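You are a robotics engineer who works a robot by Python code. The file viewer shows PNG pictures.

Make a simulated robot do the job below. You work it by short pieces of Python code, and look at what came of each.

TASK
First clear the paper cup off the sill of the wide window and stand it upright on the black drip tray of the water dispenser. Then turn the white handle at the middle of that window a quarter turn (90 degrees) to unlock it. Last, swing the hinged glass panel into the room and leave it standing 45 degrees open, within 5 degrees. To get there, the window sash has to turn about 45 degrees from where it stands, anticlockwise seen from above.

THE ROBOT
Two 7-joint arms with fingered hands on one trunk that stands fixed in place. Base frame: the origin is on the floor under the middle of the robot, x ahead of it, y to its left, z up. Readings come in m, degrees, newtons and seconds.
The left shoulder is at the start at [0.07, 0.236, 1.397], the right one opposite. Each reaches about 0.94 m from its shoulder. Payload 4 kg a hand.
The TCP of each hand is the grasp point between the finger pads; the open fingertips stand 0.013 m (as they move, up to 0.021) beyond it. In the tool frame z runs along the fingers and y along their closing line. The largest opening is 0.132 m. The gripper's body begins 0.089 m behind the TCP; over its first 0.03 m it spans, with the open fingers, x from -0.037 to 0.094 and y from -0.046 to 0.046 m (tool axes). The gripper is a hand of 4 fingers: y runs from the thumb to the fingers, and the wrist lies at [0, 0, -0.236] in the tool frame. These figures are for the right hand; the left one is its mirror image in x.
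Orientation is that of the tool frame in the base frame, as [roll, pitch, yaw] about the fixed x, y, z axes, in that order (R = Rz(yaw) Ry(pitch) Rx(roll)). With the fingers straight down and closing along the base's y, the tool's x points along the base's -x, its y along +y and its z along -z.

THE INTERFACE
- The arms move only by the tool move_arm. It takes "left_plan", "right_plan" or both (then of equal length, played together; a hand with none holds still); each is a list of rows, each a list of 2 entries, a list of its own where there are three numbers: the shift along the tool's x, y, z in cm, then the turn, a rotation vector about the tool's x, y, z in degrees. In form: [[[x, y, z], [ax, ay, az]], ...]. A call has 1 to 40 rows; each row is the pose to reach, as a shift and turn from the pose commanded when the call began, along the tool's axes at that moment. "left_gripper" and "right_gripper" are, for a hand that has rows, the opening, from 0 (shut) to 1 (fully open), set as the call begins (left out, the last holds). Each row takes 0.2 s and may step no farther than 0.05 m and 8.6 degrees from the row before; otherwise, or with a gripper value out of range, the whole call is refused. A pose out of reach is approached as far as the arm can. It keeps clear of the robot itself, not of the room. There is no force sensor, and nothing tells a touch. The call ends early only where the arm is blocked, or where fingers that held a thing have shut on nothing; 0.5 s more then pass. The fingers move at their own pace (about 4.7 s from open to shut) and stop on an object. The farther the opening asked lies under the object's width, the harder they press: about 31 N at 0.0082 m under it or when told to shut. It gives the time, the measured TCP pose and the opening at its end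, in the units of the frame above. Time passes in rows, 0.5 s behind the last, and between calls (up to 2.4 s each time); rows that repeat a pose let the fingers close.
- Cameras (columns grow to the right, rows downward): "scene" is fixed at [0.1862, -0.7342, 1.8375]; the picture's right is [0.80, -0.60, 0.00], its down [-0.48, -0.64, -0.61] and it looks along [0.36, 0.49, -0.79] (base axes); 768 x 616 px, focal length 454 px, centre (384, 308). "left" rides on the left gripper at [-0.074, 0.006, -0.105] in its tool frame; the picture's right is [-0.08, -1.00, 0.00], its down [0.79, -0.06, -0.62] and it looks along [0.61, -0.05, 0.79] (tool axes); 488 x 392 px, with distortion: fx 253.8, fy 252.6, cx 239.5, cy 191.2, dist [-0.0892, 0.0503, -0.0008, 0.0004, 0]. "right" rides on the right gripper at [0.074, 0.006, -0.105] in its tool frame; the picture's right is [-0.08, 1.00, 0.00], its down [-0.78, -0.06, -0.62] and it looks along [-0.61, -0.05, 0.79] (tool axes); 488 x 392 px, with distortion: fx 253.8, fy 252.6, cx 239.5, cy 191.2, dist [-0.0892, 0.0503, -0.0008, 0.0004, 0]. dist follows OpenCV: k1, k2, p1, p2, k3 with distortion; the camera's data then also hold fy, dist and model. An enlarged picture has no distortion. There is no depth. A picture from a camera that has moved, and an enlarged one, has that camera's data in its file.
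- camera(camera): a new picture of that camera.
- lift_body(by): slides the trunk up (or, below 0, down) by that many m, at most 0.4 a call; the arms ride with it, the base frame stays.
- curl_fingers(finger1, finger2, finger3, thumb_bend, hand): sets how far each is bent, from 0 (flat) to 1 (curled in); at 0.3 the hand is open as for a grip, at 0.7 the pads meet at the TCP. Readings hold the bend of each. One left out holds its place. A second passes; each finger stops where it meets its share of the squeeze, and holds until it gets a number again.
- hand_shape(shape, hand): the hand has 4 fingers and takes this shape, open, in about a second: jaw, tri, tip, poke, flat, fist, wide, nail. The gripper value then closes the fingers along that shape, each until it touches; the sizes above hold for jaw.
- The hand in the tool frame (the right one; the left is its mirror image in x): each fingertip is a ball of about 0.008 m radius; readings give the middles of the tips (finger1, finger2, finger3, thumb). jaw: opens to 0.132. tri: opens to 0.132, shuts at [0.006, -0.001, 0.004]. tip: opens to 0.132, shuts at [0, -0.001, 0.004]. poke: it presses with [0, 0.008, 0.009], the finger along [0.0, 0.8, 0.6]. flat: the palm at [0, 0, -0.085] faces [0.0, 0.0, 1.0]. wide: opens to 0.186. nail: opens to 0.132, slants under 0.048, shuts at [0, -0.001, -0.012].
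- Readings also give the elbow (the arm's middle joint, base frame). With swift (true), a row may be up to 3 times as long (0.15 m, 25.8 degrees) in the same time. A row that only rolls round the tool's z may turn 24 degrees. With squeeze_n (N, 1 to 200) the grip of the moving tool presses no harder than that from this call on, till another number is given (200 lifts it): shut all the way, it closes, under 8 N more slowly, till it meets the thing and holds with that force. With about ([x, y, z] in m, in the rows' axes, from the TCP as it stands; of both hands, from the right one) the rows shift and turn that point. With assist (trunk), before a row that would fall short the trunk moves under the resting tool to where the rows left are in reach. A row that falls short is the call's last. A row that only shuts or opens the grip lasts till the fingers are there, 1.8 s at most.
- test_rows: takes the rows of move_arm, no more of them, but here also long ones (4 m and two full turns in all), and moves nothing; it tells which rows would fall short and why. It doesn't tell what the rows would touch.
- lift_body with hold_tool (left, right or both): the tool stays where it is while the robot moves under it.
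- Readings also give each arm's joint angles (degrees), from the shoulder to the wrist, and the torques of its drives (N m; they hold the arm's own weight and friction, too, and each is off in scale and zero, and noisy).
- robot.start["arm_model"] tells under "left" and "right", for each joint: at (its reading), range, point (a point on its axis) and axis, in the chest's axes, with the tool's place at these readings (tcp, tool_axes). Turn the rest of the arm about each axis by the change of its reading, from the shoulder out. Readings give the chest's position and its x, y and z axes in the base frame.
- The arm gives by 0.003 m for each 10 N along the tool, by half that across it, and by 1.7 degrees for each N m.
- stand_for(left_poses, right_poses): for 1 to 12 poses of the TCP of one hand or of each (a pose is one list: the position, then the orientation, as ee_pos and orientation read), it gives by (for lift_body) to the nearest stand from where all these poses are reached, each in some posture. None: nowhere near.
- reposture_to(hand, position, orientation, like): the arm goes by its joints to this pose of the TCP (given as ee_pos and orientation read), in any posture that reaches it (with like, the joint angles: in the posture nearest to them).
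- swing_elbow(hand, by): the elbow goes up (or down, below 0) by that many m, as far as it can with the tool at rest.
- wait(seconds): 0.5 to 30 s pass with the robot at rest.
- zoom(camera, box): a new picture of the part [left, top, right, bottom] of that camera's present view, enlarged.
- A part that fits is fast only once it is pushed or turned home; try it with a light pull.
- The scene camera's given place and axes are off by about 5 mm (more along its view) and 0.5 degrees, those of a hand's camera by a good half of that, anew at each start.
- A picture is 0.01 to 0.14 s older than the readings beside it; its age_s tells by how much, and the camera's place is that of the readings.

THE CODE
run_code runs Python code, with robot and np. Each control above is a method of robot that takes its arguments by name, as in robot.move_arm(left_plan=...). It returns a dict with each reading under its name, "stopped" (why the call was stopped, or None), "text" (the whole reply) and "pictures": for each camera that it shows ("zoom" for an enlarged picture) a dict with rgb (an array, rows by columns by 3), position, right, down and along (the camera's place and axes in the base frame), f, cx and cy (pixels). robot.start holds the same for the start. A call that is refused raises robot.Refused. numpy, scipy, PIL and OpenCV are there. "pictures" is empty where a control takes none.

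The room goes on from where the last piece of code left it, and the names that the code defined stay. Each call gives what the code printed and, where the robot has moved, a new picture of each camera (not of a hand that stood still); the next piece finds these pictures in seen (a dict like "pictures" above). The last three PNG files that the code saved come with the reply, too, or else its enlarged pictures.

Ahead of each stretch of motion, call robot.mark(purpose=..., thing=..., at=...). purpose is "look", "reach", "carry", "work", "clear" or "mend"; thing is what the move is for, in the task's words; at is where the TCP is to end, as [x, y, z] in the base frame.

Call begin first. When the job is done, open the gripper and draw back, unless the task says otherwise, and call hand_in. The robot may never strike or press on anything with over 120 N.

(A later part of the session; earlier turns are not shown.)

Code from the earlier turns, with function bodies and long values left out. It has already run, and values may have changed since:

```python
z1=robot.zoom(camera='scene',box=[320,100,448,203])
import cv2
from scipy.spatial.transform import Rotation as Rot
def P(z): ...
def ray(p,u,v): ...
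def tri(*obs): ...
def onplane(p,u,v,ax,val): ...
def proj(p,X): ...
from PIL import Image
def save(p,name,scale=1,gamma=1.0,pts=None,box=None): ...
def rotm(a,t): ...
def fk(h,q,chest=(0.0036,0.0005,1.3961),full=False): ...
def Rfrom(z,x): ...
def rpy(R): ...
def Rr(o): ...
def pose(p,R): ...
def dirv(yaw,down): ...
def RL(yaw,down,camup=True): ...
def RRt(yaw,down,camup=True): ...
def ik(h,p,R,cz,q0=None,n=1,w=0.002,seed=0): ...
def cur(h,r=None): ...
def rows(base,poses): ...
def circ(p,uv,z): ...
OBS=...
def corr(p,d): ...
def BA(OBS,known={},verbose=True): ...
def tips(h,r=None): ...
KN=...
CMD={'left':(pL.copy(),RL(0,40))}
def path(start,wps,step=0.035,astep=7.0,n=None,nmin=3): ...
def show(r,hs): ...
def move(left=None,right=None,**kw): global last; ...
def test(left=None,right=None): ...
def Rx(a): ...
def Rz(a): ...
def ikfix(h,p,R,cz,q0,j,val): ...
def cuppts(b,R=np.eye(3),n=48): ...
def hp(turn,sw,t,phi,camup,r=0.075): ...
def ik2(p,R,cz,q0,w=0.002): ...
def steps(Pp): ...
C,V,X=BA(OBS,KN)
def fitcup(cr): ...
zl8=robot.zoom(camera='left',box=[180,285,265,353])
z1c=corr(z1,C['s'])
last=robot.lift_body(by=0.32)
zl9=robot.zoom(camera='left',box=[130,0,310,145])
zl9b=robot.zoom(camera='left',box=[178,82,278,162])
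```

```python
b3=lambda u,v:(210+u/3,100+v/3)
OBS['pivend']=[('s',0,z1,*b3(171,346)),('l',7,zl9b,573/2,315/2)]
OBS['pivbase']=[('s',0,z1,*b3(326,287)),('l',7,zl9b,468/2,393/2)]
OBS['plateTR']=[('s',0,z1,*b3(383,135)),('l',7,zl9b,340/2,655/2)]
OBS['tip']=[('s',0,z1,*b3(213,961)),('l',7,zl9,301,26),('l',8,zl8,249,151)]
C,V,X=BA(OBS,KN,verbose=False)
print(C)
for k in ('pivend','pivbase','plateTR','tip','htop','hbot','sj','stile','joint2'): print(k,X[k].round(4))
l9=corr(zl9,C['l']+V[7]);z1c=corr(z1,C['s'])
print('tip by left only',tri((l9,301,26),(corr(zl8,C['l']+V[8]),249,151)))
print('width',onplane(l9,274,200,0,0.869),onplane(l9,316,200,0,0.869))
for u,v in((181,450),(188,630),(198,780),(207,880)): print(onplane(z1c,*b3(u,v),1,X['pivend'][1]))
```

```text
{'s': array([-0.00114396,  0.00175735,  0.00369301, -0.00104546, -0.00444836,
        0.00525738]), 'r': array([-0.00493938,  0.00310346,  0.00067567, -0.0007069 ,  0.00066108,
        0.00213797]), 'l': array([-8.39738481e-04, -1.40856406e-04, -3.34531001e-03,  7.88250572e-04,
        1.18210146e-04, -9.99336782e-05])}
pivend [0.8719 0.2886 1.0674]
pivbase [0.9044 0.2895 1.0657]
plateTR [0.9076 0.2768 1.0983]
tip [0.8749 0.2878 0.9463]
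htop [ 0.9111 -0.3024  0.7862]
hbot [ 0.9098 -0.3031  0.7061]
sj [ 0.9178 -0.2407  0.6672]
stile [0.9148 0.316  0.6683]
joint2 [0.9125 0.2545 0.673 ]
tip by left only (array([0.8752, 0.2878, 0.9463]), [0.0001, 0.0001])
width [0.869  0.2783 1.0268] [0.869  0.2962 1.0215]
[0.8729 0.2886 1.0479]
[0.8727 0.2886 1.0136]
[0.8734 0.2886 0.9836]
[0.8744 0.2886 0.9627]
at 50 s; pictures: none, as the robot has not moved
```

```python
piv=np.array([0.873,0.2885,1.067]);hinge=np.array([0.911,-0.302,0])
for t,phi in ((30,10),(30,20),(35,0),(35,10),(35,20),(38,5),(38,15),(42,0),(42,8),(42,15)):
    ps=[hp(0,0,t,phi,False,0.078)]+[hp(a,0,t,phi,False,0.078) for a in (22,45,68,90)]+[hp(90,a,t,phi,False,0.078) for a in (10,20,30,35,40,43,45,47,49)]
    print(t,phi,robot.test_rows(left_plan=rows(CMD['left'],ps))['text'].split('\n')[0][:200])
```

```text
30 10 left hand would fall short: row 14 (row 14: the arm would meet the robot's body; short by 0.018 m and 2.0 degrees; no clear posture reaches the last pose from here; it does with the tool turned by [-5
30 20 left hand would fall short: row 13, 14 (row 13: the arm would meet the robot's body; short by 0.018 m and 2.0 degrees; no clear posture reaches the last pose from here; it does with the tool turned by
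35 0 every row is in reach
35 10 every row is in reach
35 20 left hand would fall short: row 14 (row 14: the arm would meet the robot's body; short by 0.008 m and 1.0 degrees; the last pose is in reach with the trunk moved by -0.3 m; with assist the robot looks
38 5 every row is in reach
38 15 every row is in reach
42 0 every row is in reach
42 8 every row is in reach
42 15 every row is in reach
at 50 s; pictures: scene
```

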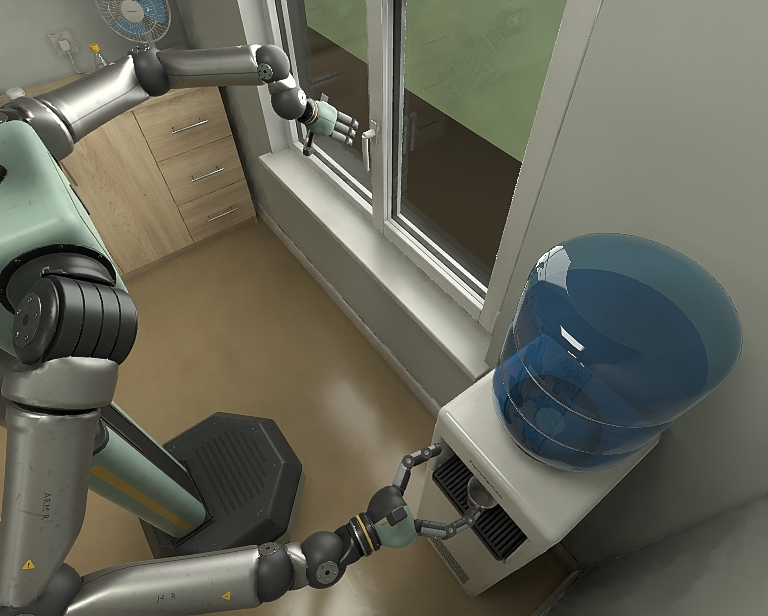

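```python
def retreat(p,R,yaw=-22,sh=(-0.015,0.03,0)):
    w=p-R[:,2]*0.236
    return [(w+np.array(sh)*s+(Rz(yaw*s)@R)[:,2]*0.236,Rz(yaw*s)@R) for s in (0.33,0.66,1)]
for t,phi in ((28,0),(32,0),(35,0),(35,5),(38,5)):
    ps=[hp(0,0,t,phi,False,0.078)]+[hp(a,0,t,phi,False,0.078) for a in (22,45,68,90)]+[hp(90,a,t,phi,False,0.078) for a in (10,20,30,35,40,43,45)]
    print(t,phi,robot.test_rows(left_plan=rows(CMD['left'],ps+retreat(*ps[-1])))['text'].split('\n')[0][:200], '|',robot.test_rows(left_plan=rows(CMD['left'],ps+[hp(90,a,t,phi,False,0.078) for a in (47,49,51,53)]))['text'].split('\n')[0][:100])
print([p.round(3) for p,R in retreat(*ps[-1])],ps[-1][0])
```

```text
28 0 every row is in reach | left hand would fall short: row 14, 15, 16 (row 14: the arm would meet the robot's body; short by 0.
32 0 every row is in reach | left hand would fall short: row 15, 16 (row 15: the arm would meet the robot's body; short by 0.017 
35 0 every row is in reach | left hand would fall short: row 15, 16 (row 15: the arm would meet the robot's body; short by 0.009 
35 5 every row is in reach | left hand would fall short: row 15, 16 (row 15: the arm would meet the robot's body; short by 0.009 
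38 5 every row is in reach | left hand would fall short: row 16 (row 16: the arm would meet the robot's body; short by 0.017 m an
[array([0.518, 0.014, 1.067]), array([ 0.511, -0.006,  1.067]), array([ 0.5  , -0.026,  1.067])] [0.52173772 0.03352217 1.067     ]
at 50 s; pictures: scene
```

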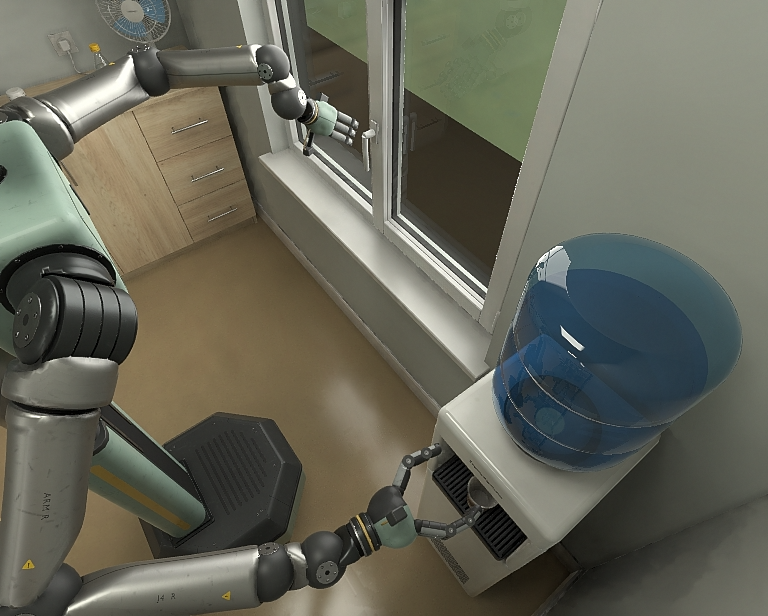

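```python
Rh=RL(0,32,False);ph=np.array([0.8737,0.287,0.989])
robot.mark(purpose='reach',thing='white handle',at=ph.tolist())
pp=path(CMD['left'],[(ph-Rh[:,2]*0.075,Rh),(ph-Rh[:,2]*0.04,Rh),(ph,Rh)],step=0.025,astep=6)
move(left=pp,left_gripper=0.38)
zs10=robot.zoom(camera='scene',box=[295,95,423,198])
```

```text
t 52.9 stopped None chest [0.0036, -0.0022, 1.366]
left [0.8761 0.2864 0.9877] [-179.9, -58.0, -0.1] err [ 2.4 -0.6 -1.3] [ 0.1 -0.  -0. ] open 0.0497 [0.55, 0.55, 0.55, 0.55]
  q [73.8, 31.7, -101.0, 54.6, -10.5, -20.4, 13.1] tau [32.76, 2.64, 9.93, 0.06, 1.6, -0.17, 0.0] elbow [0.3683, 0.3932, 1.2735]
  tips [[-0.0225, 0.0328, 0.0051], [-0.0014, 0.0328, 0.0055], [0.0229, 0.0331, 0.005], [-0.0001, -0.0345, 0.0037]]
left joints allow a turn about the tool's z of : [220.0, -320.0]
at 53 s; pictures: scene, left, 203_zoom.png
```

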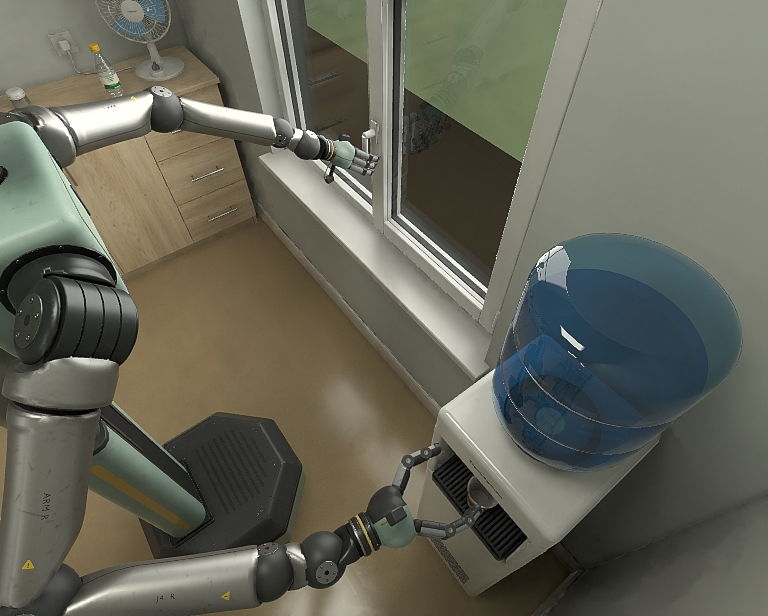

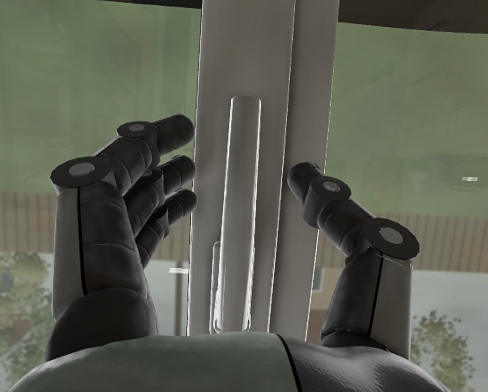

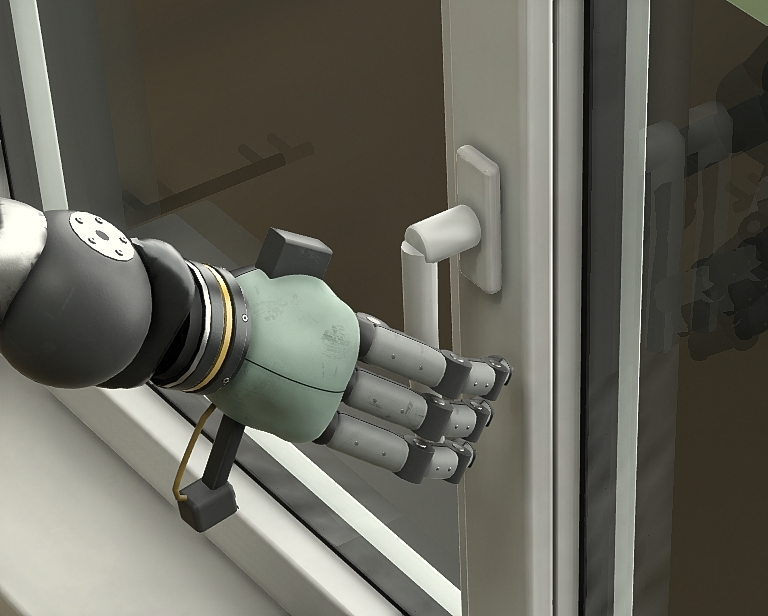

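```python
sL10=seen['left'];l10=corr(sL10,C['l'])
e=tri((l10,246,98),(l9,301,26),(corr(zl8,C['l']),249,151));print(e,proj(l10,X['tip']))
if abs(e[0][0]-0.875)<0.004:
    move(left=[CMD['left']]*2,left_gripper=0.0,squeeze_n=40)
    zs10=robot.zoom(camera='scene',box=[295,95,423,198]);zl10=robot.zoom(camera='left',box=[140,80,340,250])
```

```text
(array([0.8749, 0.2871, 0.9464]), [0.001, 0.0007, 0.0005]) [[249.28834469  97.74837637]]
t 55.5 stopped None chest [0.0038, -0.0006, 1.3648]
left [0.8773 0.2878 0.9884] [179.3, -57.8, 0.5] err [ 3.6  0.8 -0.6] [-0.4  0.2 -0.1] open 0.0067 [0.66, 0.69, 0.76, 0.68]
  q [73.9, 31.6, -100.8, 54.3, -10.8, -20.0, 13.4] tau [31.76, 1.49, 9.98, 0.83, 1.29, 0.06, -0.22] elbow [0.3668, 0.3912, 1.2726]
  tips [[-0.0229, 0.0141, 0.0045], [0.0, 0.0108, 0.0046], [0.023, -0.0036, 0.0], [0.0, -0.0094, 0.0019]]
left joints allow a turn about the tool's z of : [220.0, -320.0]
at 56 s; pictures: scene, left, 206_zoom.png, 207_zoom.png
```

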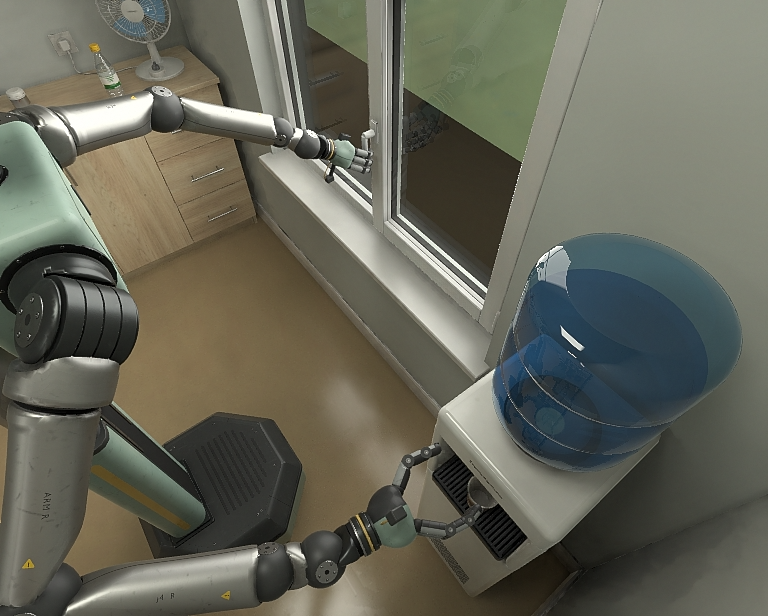

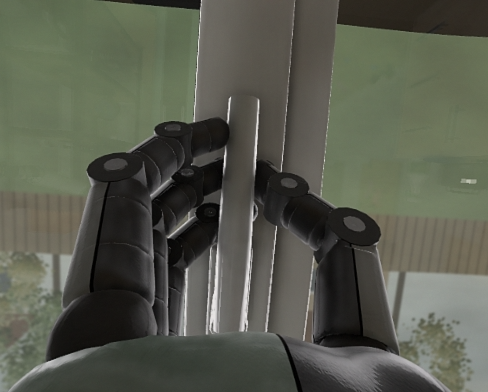

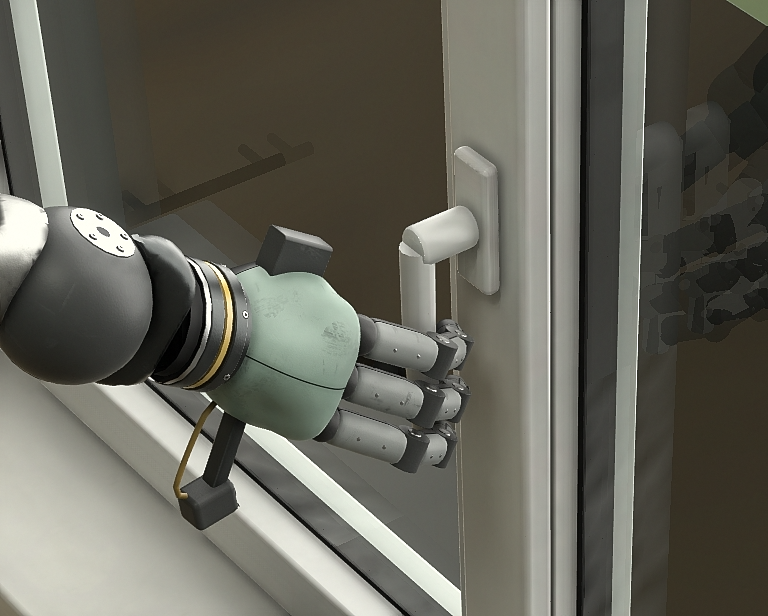

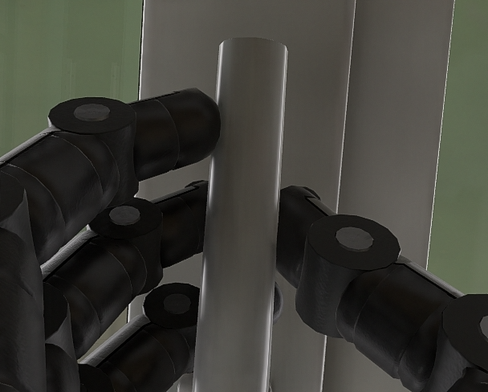

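```python
piv=np.array([0.873,0.2878,1.0675])
ph2=ph+[0.002,0,0]
def hpose(turn,sw=0,dx=0):
    A=Rx(-turn);B=Rz(sw)
    return hinge+B@(piv+A@(ph2-piv)+[dx,0,0]-hinge),B@A@Rh
print(hpose(90)[0])
robot.mark(purpose='work',thing='white handle',at=hpose(90)[0].tolist())
move(left=[hpose(a) for a in (2,6,11,16)])
zs11=robot.zoom(camera='scene',box=[295,95,423,198])
```

```text
[0.8757 0.2093 1.0683]
t 56.7 stopped None chest [0.0064, 0.0051, 1.3662]
left [0.8816 0.2843 0.9889] [152.7, -54.5, 23.6] err [ 5.9 18.9 -3.4] [0.6 0.4 0.7] open 0.0049 [0.71, 0.72, 0.76, 0.68]
  q [71.3, 32.7, -96.5, 52.0, -8.2, -10.7, 21.5] tau [31.34, -12.76, 11.51, 16.85, 2.06, 3.49, 0.11] elbow [0.3622, 0.4002, 1.2634]
  tips [[-0.0221, 0.0081, 0.0026], [0.0005, 0.0041, 0.0027], [0.023, -0.0036, 0.0], [0.0, -0.0094, 0.0019]]
left joints allow a turn about the tool's z of : [230.0, -360.0]
at 57 s; pictures: scene, right, left, 210_zoom.png
```

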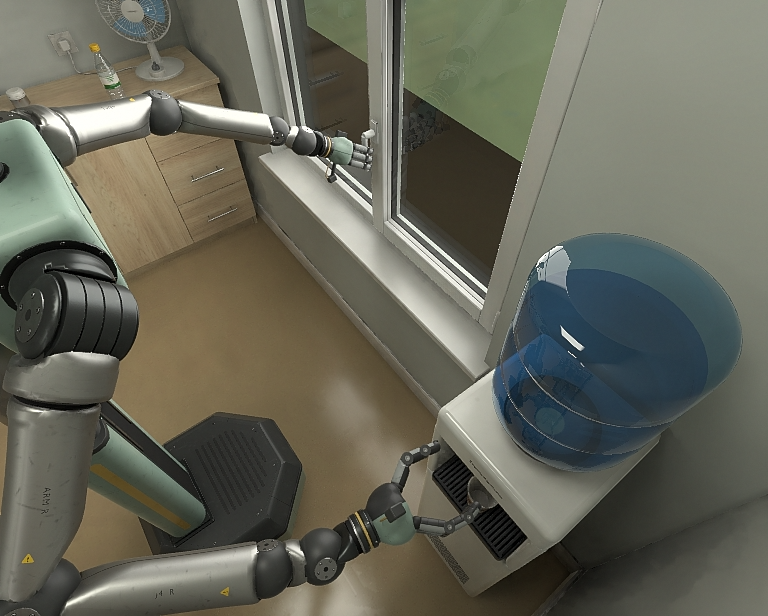

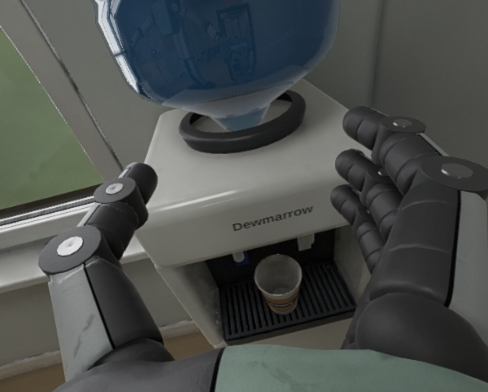

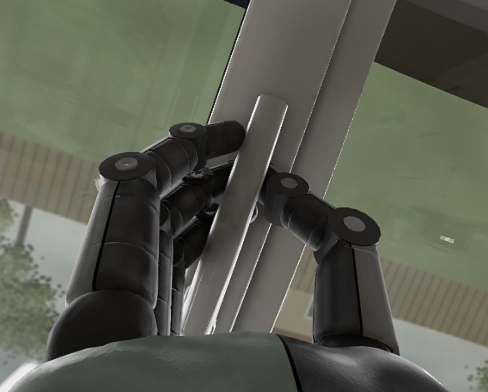

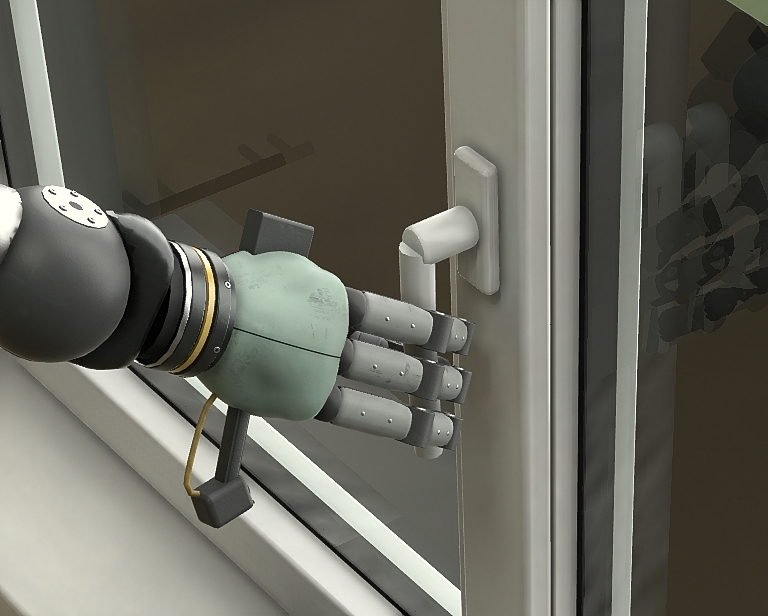

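```python
def wrench(q,dtau,cz=1.366):
    q=np.array(q,float);p0,R0_=fk('left',q,(0,0,cz));J=np.zeros((6,7))
    for i in range(7):
        d=q.copy();d[i]+=0.1;p,R=fk('left',d,(0,0,cz))
        J[:3,i]=(p-p0)/np.radians(.1);J[3:,i]=Rot.from_matrix(R@np.linalg.inv(R0_)).as_rotvec()/np.radians(.1)
    W=np.diag(1/np.array([1,1,.5,.5,.2,.2,.1]))
    return np.linalg.lstsq(W@J.T,W@np.array(dtau),rcond=None)[0].round(1)
tau0=np.array([32.76, 2.64, 9.93, 0.06, 1.6, -0.17, 0.0])
print(wrench(last['left_joint angles'],np.array(last['left_joint torques'])-tau0))
print('tip now',onplane(corr(seen['left'],C['l']),273,101,0,0.874),onplane(corr(zs11,C['s']),429,450,0,0.874),'before',onplane(z1c,281,420,0,0.875))
```

```text
[-50.1 -24.3  18.8   1.4  -2.6   3.3]
tip now [0.874  0.2872 0.9473] [0.874  0.2887 0.9461] before [0.875  0.2887 0.9457]
at 57 s; pictures: none, as the robot has not moved
```

```python
robot.mark(purpose='work',thing='white handle',at=hpose(-90)[0].tolist())
move(left=[hpose(a,dx=0.001) for a in (12,5,-1,-6,-10)])
print(wrench(last['left_joint angles'],np.array(last['left_joint torques'])-tau0))
zs12=robot.zoom(camera='scene',box=[295,95,423,198])
```

```text
t 58.2 stopped None chest [0.0061, -0.0037, 1.3659]
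left [0.8827 0.2902 0.9901] [-164.3, -57.0, -13.8] err [  6.  -10.4   0. ] [-1.5  0.  -0.5] open 0.0021 [0.63, 0.71, 0.78, 0.72]
  q [75.3, 29.8, -104.1, 53.4, -11.2, -24.2, 9.1] tau [29.47, 14.42, 5.51, -9.19, -0.82, -2.65, -0.61] elbow [0.3751, 0.3841, 1.2783]
  tips [[-0.0223, 0.0205, 0.0066], [0.0002, 0.0069, 0.0039], [0.0228, -0.0079, -0.0013], [0.0, -0.0049, 0.0011]]
left joints allow a turn about the tool's z of : [210.0, -330.0]
[ 14.8  15.4 -10.5   0.3   0.9  -0.7]
at 58 s; pictures: scene, right, left, 213_zoom.png
```

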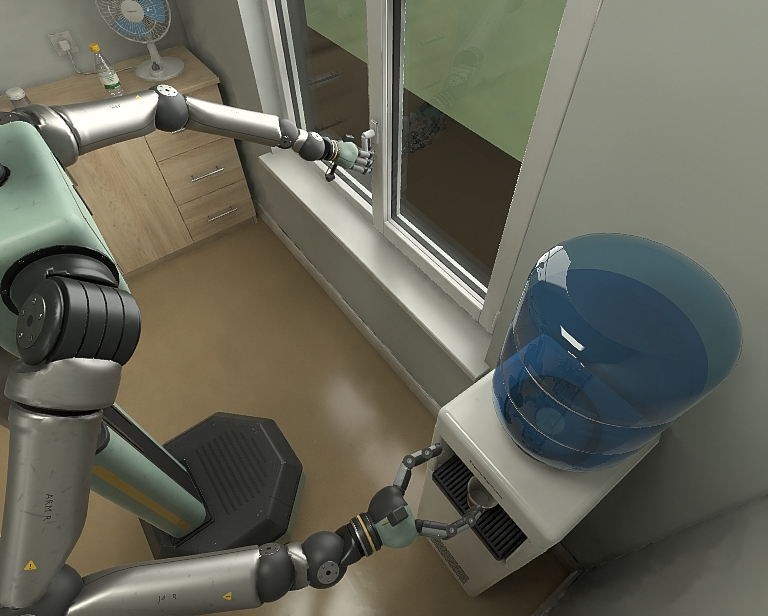

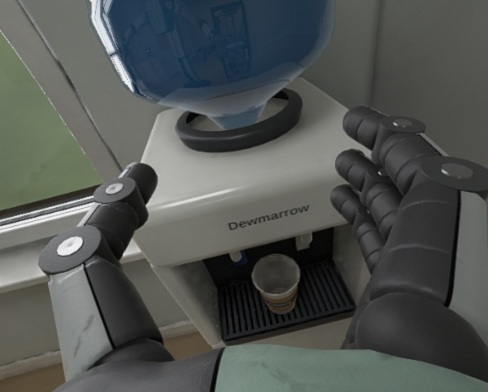

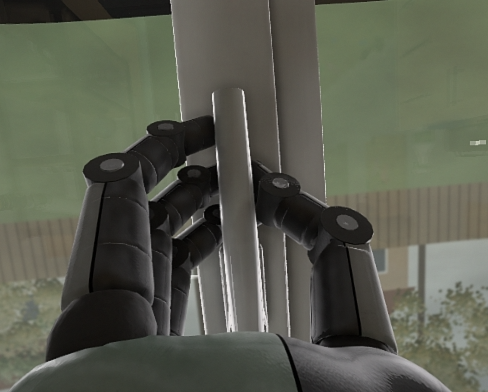

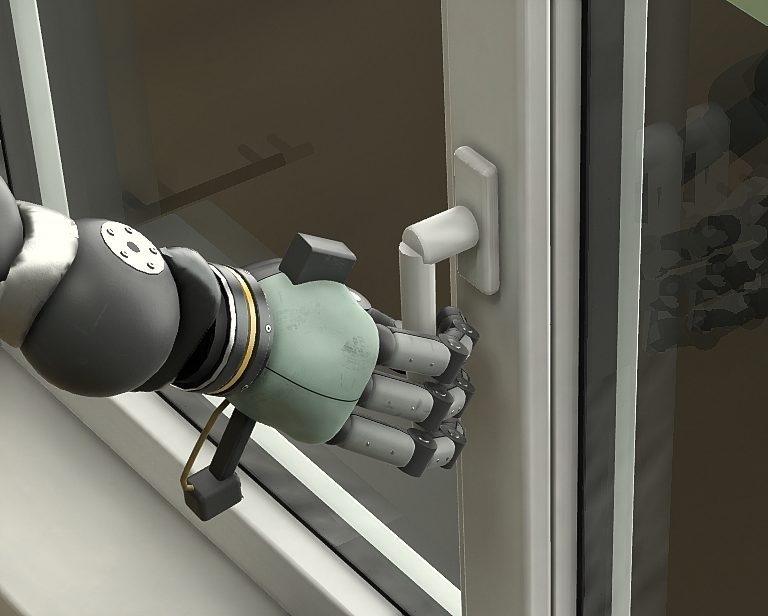

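```python
sL12=seen['left']
zl12=robot.zoom(camera='left',box=[160,50,330,186])
print('tip now',onplane(corr(sL12,C['l']),228,91,0,0.874))
def edge(z,v0,v1,u0,u1):
    g=P(z)['rgb'].astype(float).mean(2)[v0:v1,u0:u1].mean(0);d=np.abs(np.diff(g));i=d.argmax();w=d[max(i-1,0):i+2];return round(u0+(w*np.arange(max(i-1,0),max(i-1,0)+len(w))).sum()/w.sum(),2)
for nm,z in(('closed',zs10),('ccw',zs11),('cw',zs12)):
    print(nm,edge(z,255,265,392,408),edge(z,285,297,392,408),edge(z,305,318,392,408),edge(z,290,305,430,442),'plate',edge(z,190,260,490,506))
im=np.concatenate([P(z)['rgb'][130:480,370:520] for z in (zs10,zs11,zs12)],1)
Image.fromarray(cv2.resize(im,None,fx=2.6,fy=2.6,interpolation=cv2.INTER_CUBIC)).save('a.png');save(zl12,'b.png',2,0.7)
```

```text
tip now [0.874  0.2868 0.9468]
closed 398.06 399.1 400.0 434.78 plate 497.37
ccw 398.08 399.07 405.75 434.76 plate 497.37
cw 398.08 399.18 399.96 434.76 plate 497.35
at 58 s; pictures: a.png, b.png
```

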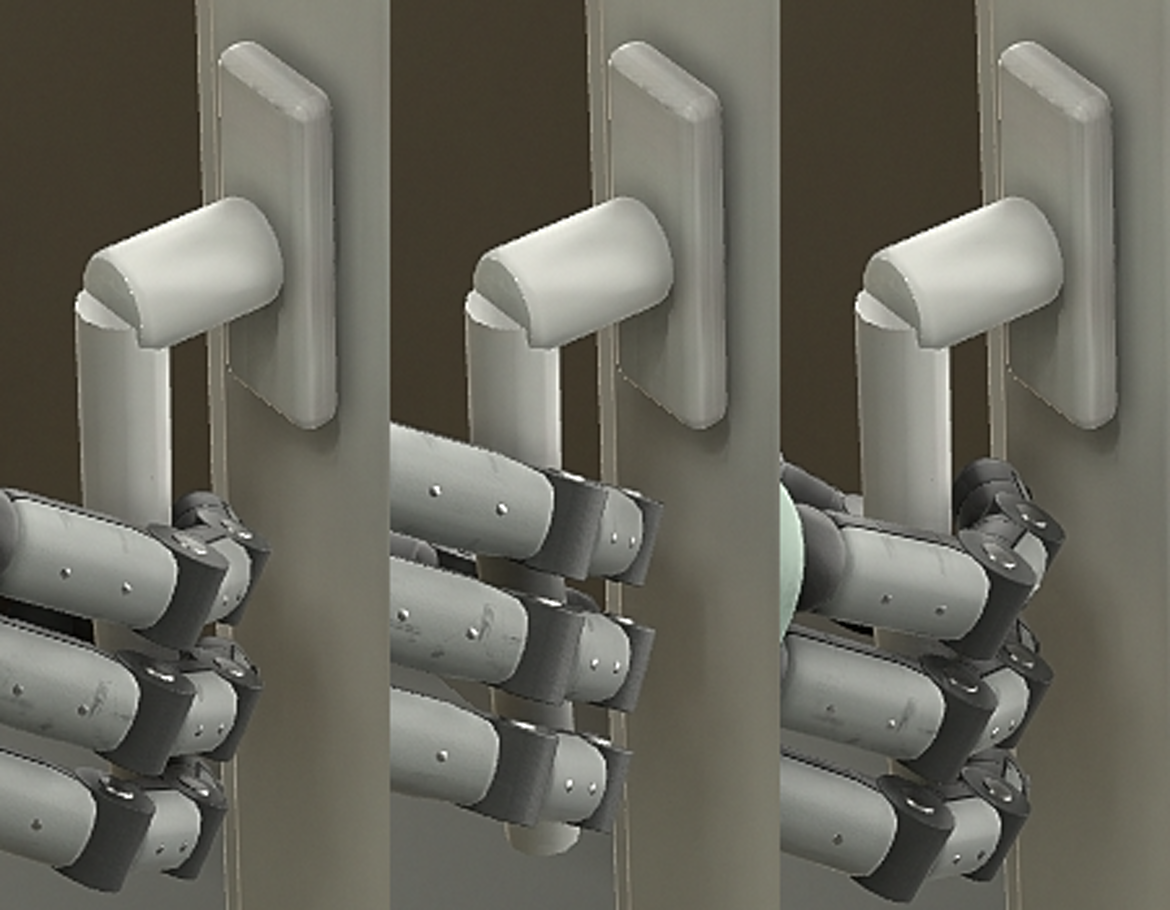

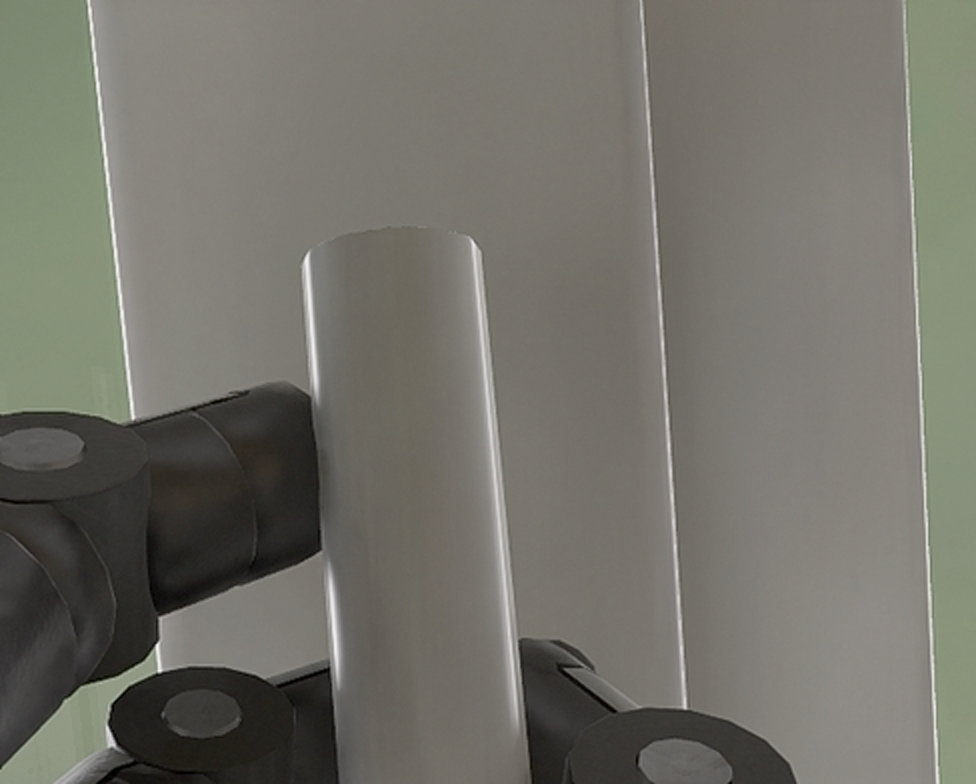

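```python
def hlead(turn,lead,dx=0.005,sw=0):
    p,R=hpose(turn,sw,dx);return p+Rx(-turn)@np.array([0,-lead,0]),R
def lever_angle(pic,u,v,x=0.874):
    p=onplane(corr(pic,C['l']),u,v,0,x);return p,np.degrees(np.arctan2(piv[1]-p[1],piv[2]-p[2])).round(1)
robot.mark(purpose='work',thing='white handle',at=hpose(90)[0].tolist())
move(left=[hlead(-6,0,0.003),hlead(0,0),hlead(4,0.006),hlead(7,0.012),hlead(9,0.016),hlead(10,0.018)])
print(wrench(last['left_joint angles'],np.array(last['left_joint torques'])-tau0),last['chest axes'])
zs13=robot.zoom(camera='scene',box=[295,95,423,198])
```

```text
t 59.8 stopped None chest [0.0047, 0.0055, 1.3662]
left [0.8884 0.2812 0.9909] [162.7, -56.9, 15.5] err [ 7.7 25.5 -2.6] [ 0.7 -0.1  0.9] open 0.0009 [0.72, 0.72, 0.78, 0.69]
  q [72.6, 30.4, -98.4, 50.8, -9.3, -14.7, 18.6] tau [30.51, -22.12, 12.41, 23.43, 2.46, 4.87, 0.01] elbow [0.3693, 0.3854, 1.2695]
  tips [[-0.0229, 0.0042, 0.0027], [0.0, 0.0057, 0.0039], [0.0234, -0.0098, -0.0019], [0.0, -0.0082, 0.0027]]
left joints allow a turn about the tool's z of : [230.0, -310.0]
[-59.9 -35.8  21.2   2.   -3.4   3.8] [[1.0, 0.0014, -0.0042], [-0.0014, 1.0, -0.0041], [0.0042, 0.0041, 1.0]]
at 60 s; pictures: scene, right, left, 217_zoom.png
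```

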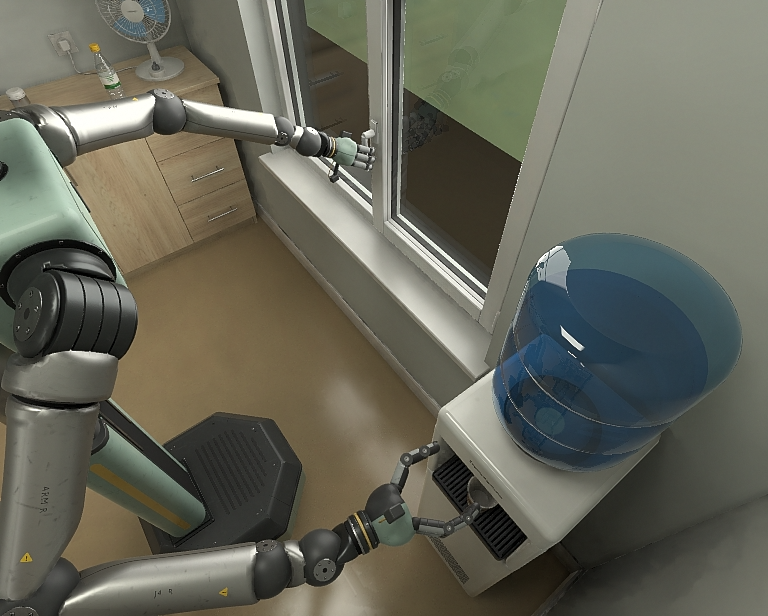

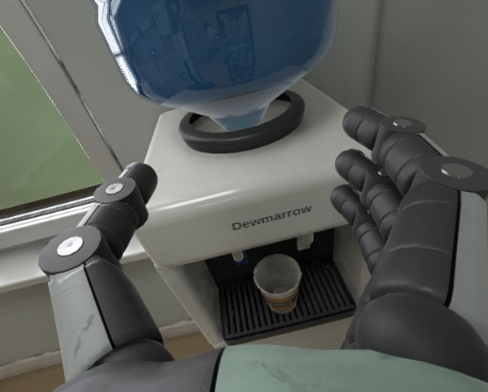

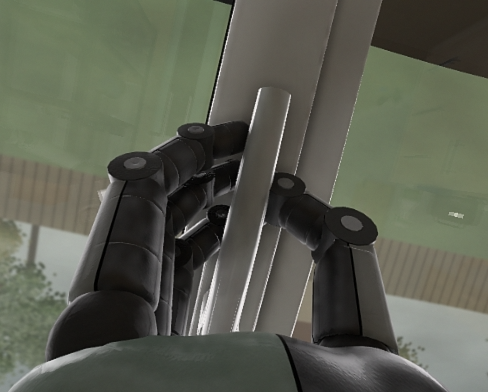

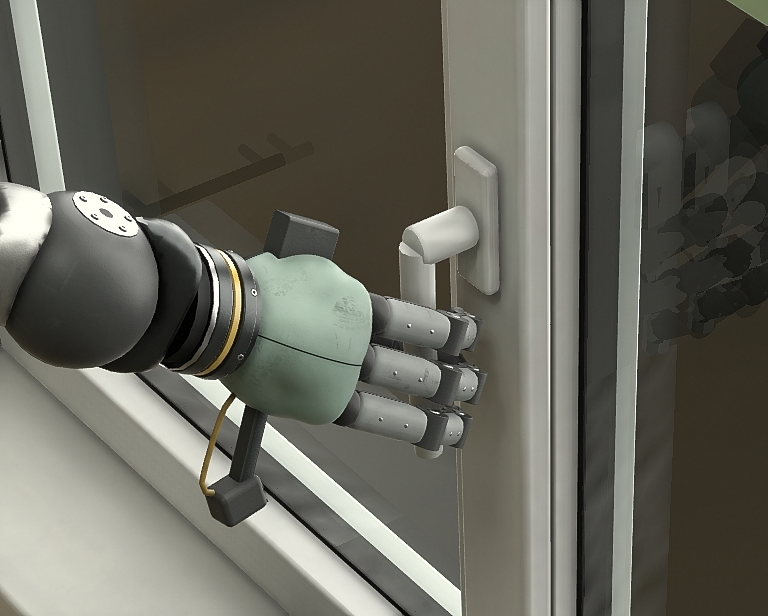

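```python
for nm,z in(('ccw',zs11),('ccw2',zs13)):
    print(nm,edge(z,255,265,392,408),edge(z,285,295,392,408),edge(z,280,300,430,442),'plate',edge(z,190,260,490,506),'tip',edge(z,444,450,408,422),edge(z,448,453,436,450))
pz=P(z1);print(pz['cx'],pz['cy'],P(zs11)['cx'],P(zs11)['cy'])
du=P(zs11)['cx']-pz['cx'];dv=P(zs11)['cy']-pz['cy'];iu=int(round(du));iv=int(round(dv))
print('free',[round(edge(z1,a-iv,b-iv,c-iu,d-iu)+du,2) for a,b,c,d in((255,265,394,410),(285,295,394,410),(280,300,432,444),(190,260,492,508),(444,450,410,424),(448,453,438,452))])
im=np.concatenate([P(z1)['rgb'][400-iv:480-iv,390-iu:480-iu]]+[P(z)['rgb'][400:480,390:480] for z in (zs11,zs13)],1)
Image.fromarray(cv2.resize(im,None,fx=4.5,fy=4.5,interpolation=cv2.INTER_CUBIC)).save('a.png')
```

```text
ccw 398.08 398.97 434.66 plate 497.37 tip 413.29 441.89
ccw2 398.1 398.98 434.65 plate 497.37 tip 413.9 442.01
384.0 1244.0 533.5 1273.9
free [np.float64(400.64), np.float64(401.56), np.float64(436.59), np.float64(499.51), np.float64(415.79), np.float64(443.55)]
at 60 s; pictures: a.png
```

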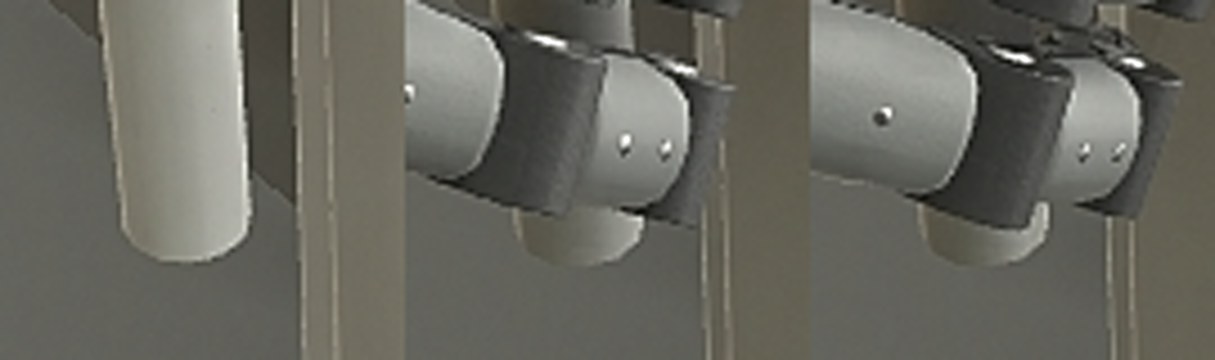

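```python
def force(q,dtau,off=(0,0,-0.015)):
    q=np.array(q,float)
    def pt(q):
        p,R=fk('left',q,(0,0,1.366));return p+R@np.array(off)
    J=np.stack([(pt(q+0.1*np.eye(7)[i])-pt(q))/np.radians(.1) for i in range(7)],1)
    W=np.diag(1/np.array([1.5,1.5,.7,1.0,.3,.3,.3]));A=W@J.T
    F=np.linalg.lstsq(A,W@np.array(dtau),rcond=None)[0]
    return F.round(1),np.sqrt(np.diag(np.linalg.inv(A.T@A))).round(1),(np.array(dtau)-J.T@F).round(1)
print(force([71.3,32.7,-96.5,52.0,-8.2,-10.7,21.5],np.array([31.34,-12.76,11.51,16.85,2.06,3.49,0.11])-tau0))
print(force([75.3,29.8,-104.1,53.4,-11.2,-24.2,9.1],np.array([29.47,14.42,5.51,-9.19,-0.82,-2.65,-0.61])-tau0))
print(force(last['left_joint angles'],np.array(last['left_joint torques'])-tau0))
zl13=robot.zoom(camera='left',box=[150,70,390,270]);save(zl13,'a.png',2,0.55)
```

```text
(array([-21.9, -18.1,  10.6]), array([7. , 1.2, 3.9]), array([-1.9, -0.8,  0. ,  3.8,  0.2, -1. ,  0.1]))
(array([ 10.2,  14.8, -11.2]), array([6.8, 0.9, 3.9]), array([ 2. , -0.2, -0.3, -0.6, -0.2,  0.2, -0.6]))
(array([-31.6, -27. ,  15. ]), array([7.5, 1.1, 4.2]), array([-2.9, -2.6, -0.2,  4.4,  0.3, -1.5,  0. ]))
at 60 s; pictures: a.png
```

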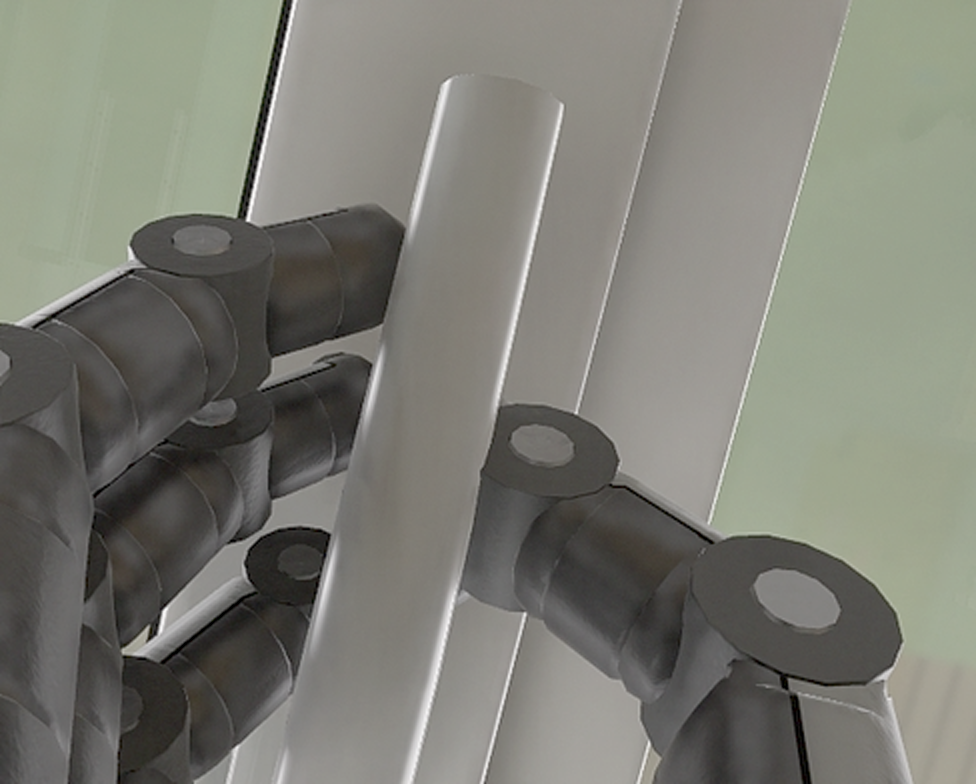

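```python
def hp2(th,roll,r=0.104,x=0.8825,sw=0):
    B=Rz(sw);p=np.array([x,piv[1],piv[2]])+Rx(-th)@np.array([0,0,-r])
    return hinge+B@(p-hinge),B@Rx(-roll)@Rh
def state():
    p,R=cur('left');print('hand angle',np.degrees(np.arctan2(piv[1]-p[1],piv[2]-p[2])).round(1),'r',np.hypot(piv[1]-p[1],piv[2]-p[2]).round(4),'x',p[0],force(last['left_joint angles'],np.array(last['left_joint torques'])-tau0))
move(left=[hp2(14,7,0.080,0.882),hp2(4,4,0.082,0.884),hp2(2,3,0.094,0.884),hp2(3,3,0.103,0.884),hp2(10,5),hp2(17,8),hp2(21,9),hp2(23,10)])
state()
zs14=robot.zoom(camera='scene',box=[295,95,423,198])
```

```text
t 61.9 stopped None chest [0.0059, 0.0065, 1.3667]
left [0.8905 0.2762 0.9757] [161.9, -57.2, 15.9] err [ 8.  29.   3.9] [ 0.3 -0.5  0.6] open 0.0 [0.73, 0.71, 0.79, 0.71]
  q [70.4, 28.0, -97.0, 46.7, -7.6, -13.1, 16.9] tau [20.39, -27.04, 8.21, 28.41, 0.02, 5.8, 0.17] elbow [0.3726, 0.3708, 1.2566]
  tips [[-0.0222, 0.0002, 0.0023], [0.0005, 0.0047, 0.0043], [0.023, -0.011, -0.0021], [0.0006, -0.008, 0.0006]]
left joints allow a turn about the tool's z of : [230.0, -320.0]
hand angle 7.2 r 0.0925 x 0.8905 (array([-34.5, -31.9,   5.9]), array([8.4, 1.1, 4.7]), array([-4.2, -2.7, -0.5,  6.3,  0.6, -2. ,  0.2]))
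at 62 s; pictures: scene, left, 221_zoom.png
```

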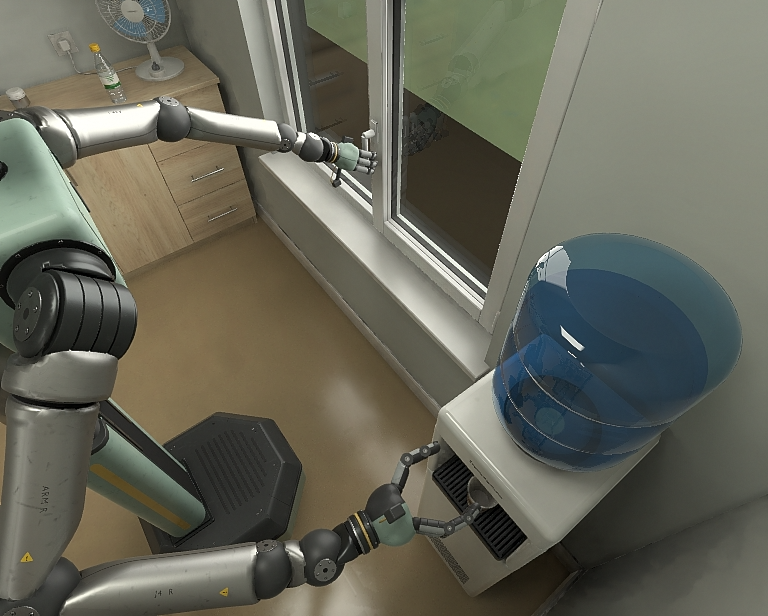

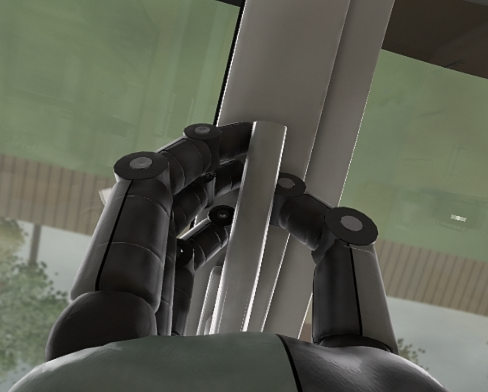

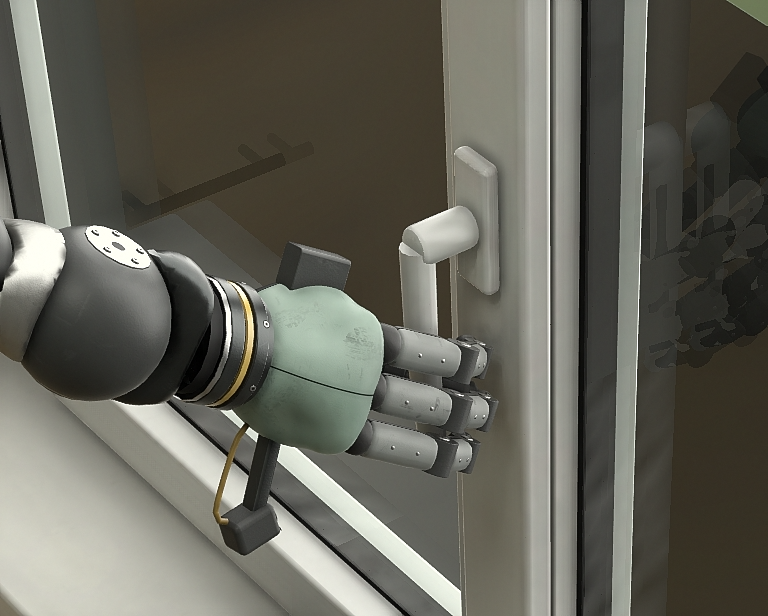

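```python
for nm,z in(('ccw2',zs13),('ccw3',zs14)):
    print(nm,edge(z,255,265,392,408),edge(z,285,295,392,408),edge(z,280,300,430,442),'plate',edge(z,190,260,490,506))
print(lever_angle(seen['left'],270,126))
```

```text
ccw2 398.1 398.98 434.65 plate 497.37
ccw3 398.13 399.98 435.67 plate 497.35
(array([0.874 , 0.2822, 0.948 ]), np.float64(2.7))
at 62 s; pictures: none, as the robot has not moved
```

```python
def turnpose(th):
    roll=np.interp(th,[23,35,65,105],[10,20,52,92]);return hp2(th,roll,np.interp(th,[23,65],[0.104,0.100]),0.8825+0.008*np.sin(np.radians(max(th-21,0))))
pp=[turnpose(a) for a in (26,31,36,41,46,51,56,61,65)]
test(left=pp+[turnpose(a) for a in (75,85,95,105)])
move(left=pp);state()
zs15=robot.zoom(camera='scene',box=[305,90,433,193])
```

```text
every row is in reach
left fingertips at the last pose, as now bent (base frame): [[0.882, 0.172, 1.095], [0.896, 0.19, 1.097], [0.903, 0.213, 1.082], [0.893, 0.192, 1.085]]
t 64.2 stopped None chest [0.0106, 0.0039, 1.3669]
left [0.8914 0.2187 1.0048] [113.5, -31.4, 51.7] err [  3.3  21.5 -20.4] [0.5 0.7 0.6] open 0.0 [0.73, 0.71, 0.79, 0.72]
  q [62.3, 29.2, -80.4, 45.3, -2.0, 8.1, 38.4] tau [54.95, -16.86, 19.82, 25.52, 6.38, 5.25, 0.12] elbow [0.3563, 0.3771, 1.2242]
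  tips [[-0.0222, 0.0002, 0.0023], [-0.0004, 0.0037, 0.0052], [0.023, -0.011, -0.0021], [0.0, -0.0085, 0.0024]]
left joints allow a turn about the tool's z of : [260.0, -360.0]
hand angle 47.8 r 0.0933 x 0.8914 (array([  3.1, -27.1,  23.3]), array([4.9, 1.7, 2.1]), array([ 2.4,  4.2,  1.5,  7.7, -0.7, -1.3,  0.1]))
at 64 s; pictures: scene, left, 225_zoom.png
```

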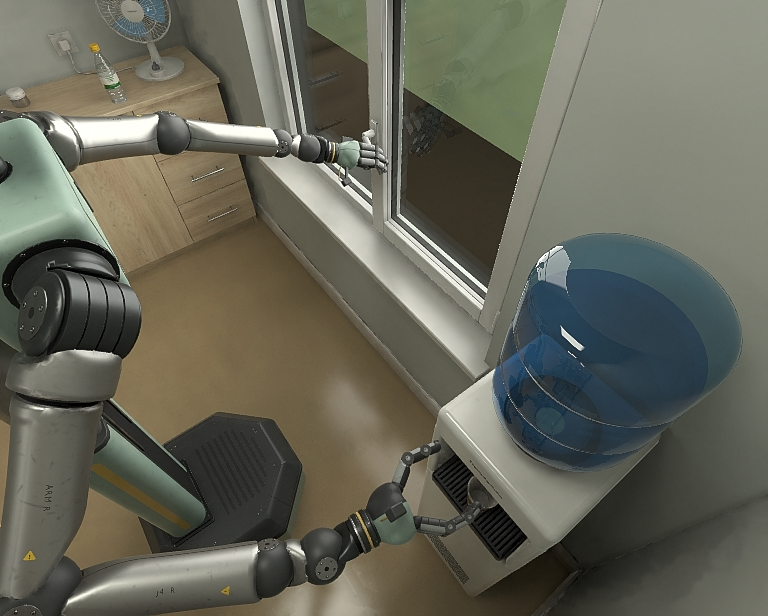

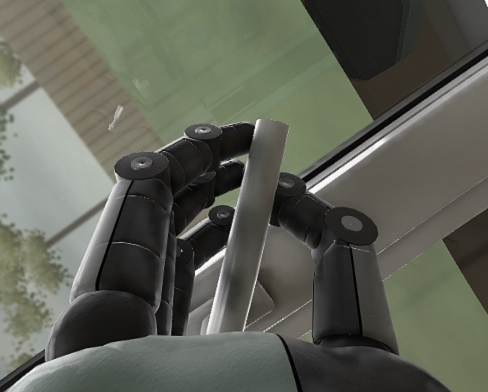

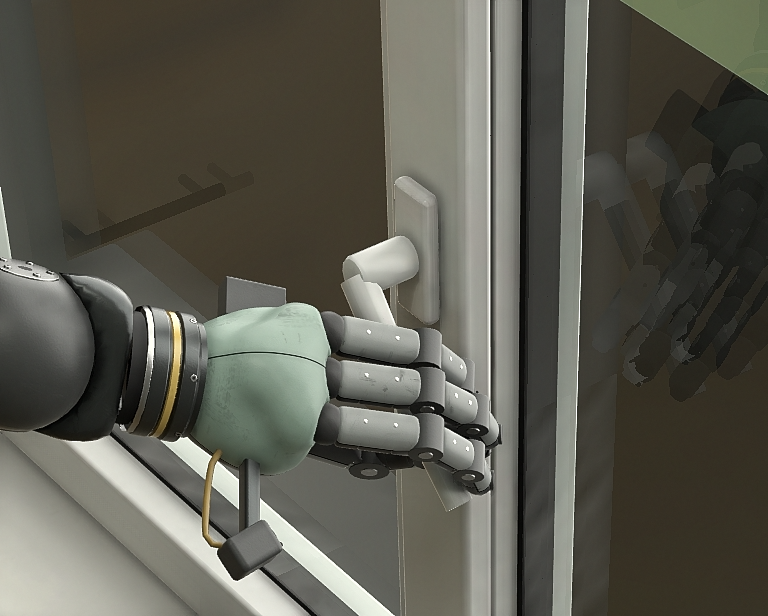

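```python
print(lever_angle(seen['left'],273,122))
def turnpose(th):
    roll=np.interp(th,[65,96,111],[52,80,91]);return hp2(th,roll,0.099,0.8825+0.008*np.sin(np.radians(max(th-21,0))))
move(left=[turnpose(a) for a in (68,73,78,83,88,93,96)]);state()
zs16=robot.zoom(camera='scene',box=[305,90,433,193])
```

```text
(array([0.874 , 0.2057, 0.9779]), np.float64(42.5))
t 66.0 stopped None chest [0.0125, 0.0006, 1.3667]
left [0.8946 0.1987 1.0618] [95.1, -8.9, 57.4] err [  4.4   9.4 -16. ] [ 0.2 -0.4 -0.2] open 0.0 [0.77, 0.71, 0.79, 0.71]
  q [56.7, 26.9, -65.6, 42.3, 1.7, 22.0, 51.8] tau [52.09, -2.41, 16.55, 19.35, 5.18, 3.81, 0.23] elbow [0.3465, 0.3678, 1.1983]
  tips [[-0.0229, -0.0048, -0.0019], [0.0005, 0.0058, 0.0049], [0.0231, -0.0112, -0.0031], [0.0, -0.0046, 0.0005]]
left joints allow a turn about the tool's z of : [290.0, -350.0]
hand angle 86.3 r 0.0893 x 0.8946 (array([ -0.6, -13.6,  22.6]), array([3.6, 1.6, 1.1]), array([ 1.3,  6.6,  0.3,  6.8, -0.5, -0.8,  0.2]))
at 66 s; pictures: scene, left, 228_zoom.png
```

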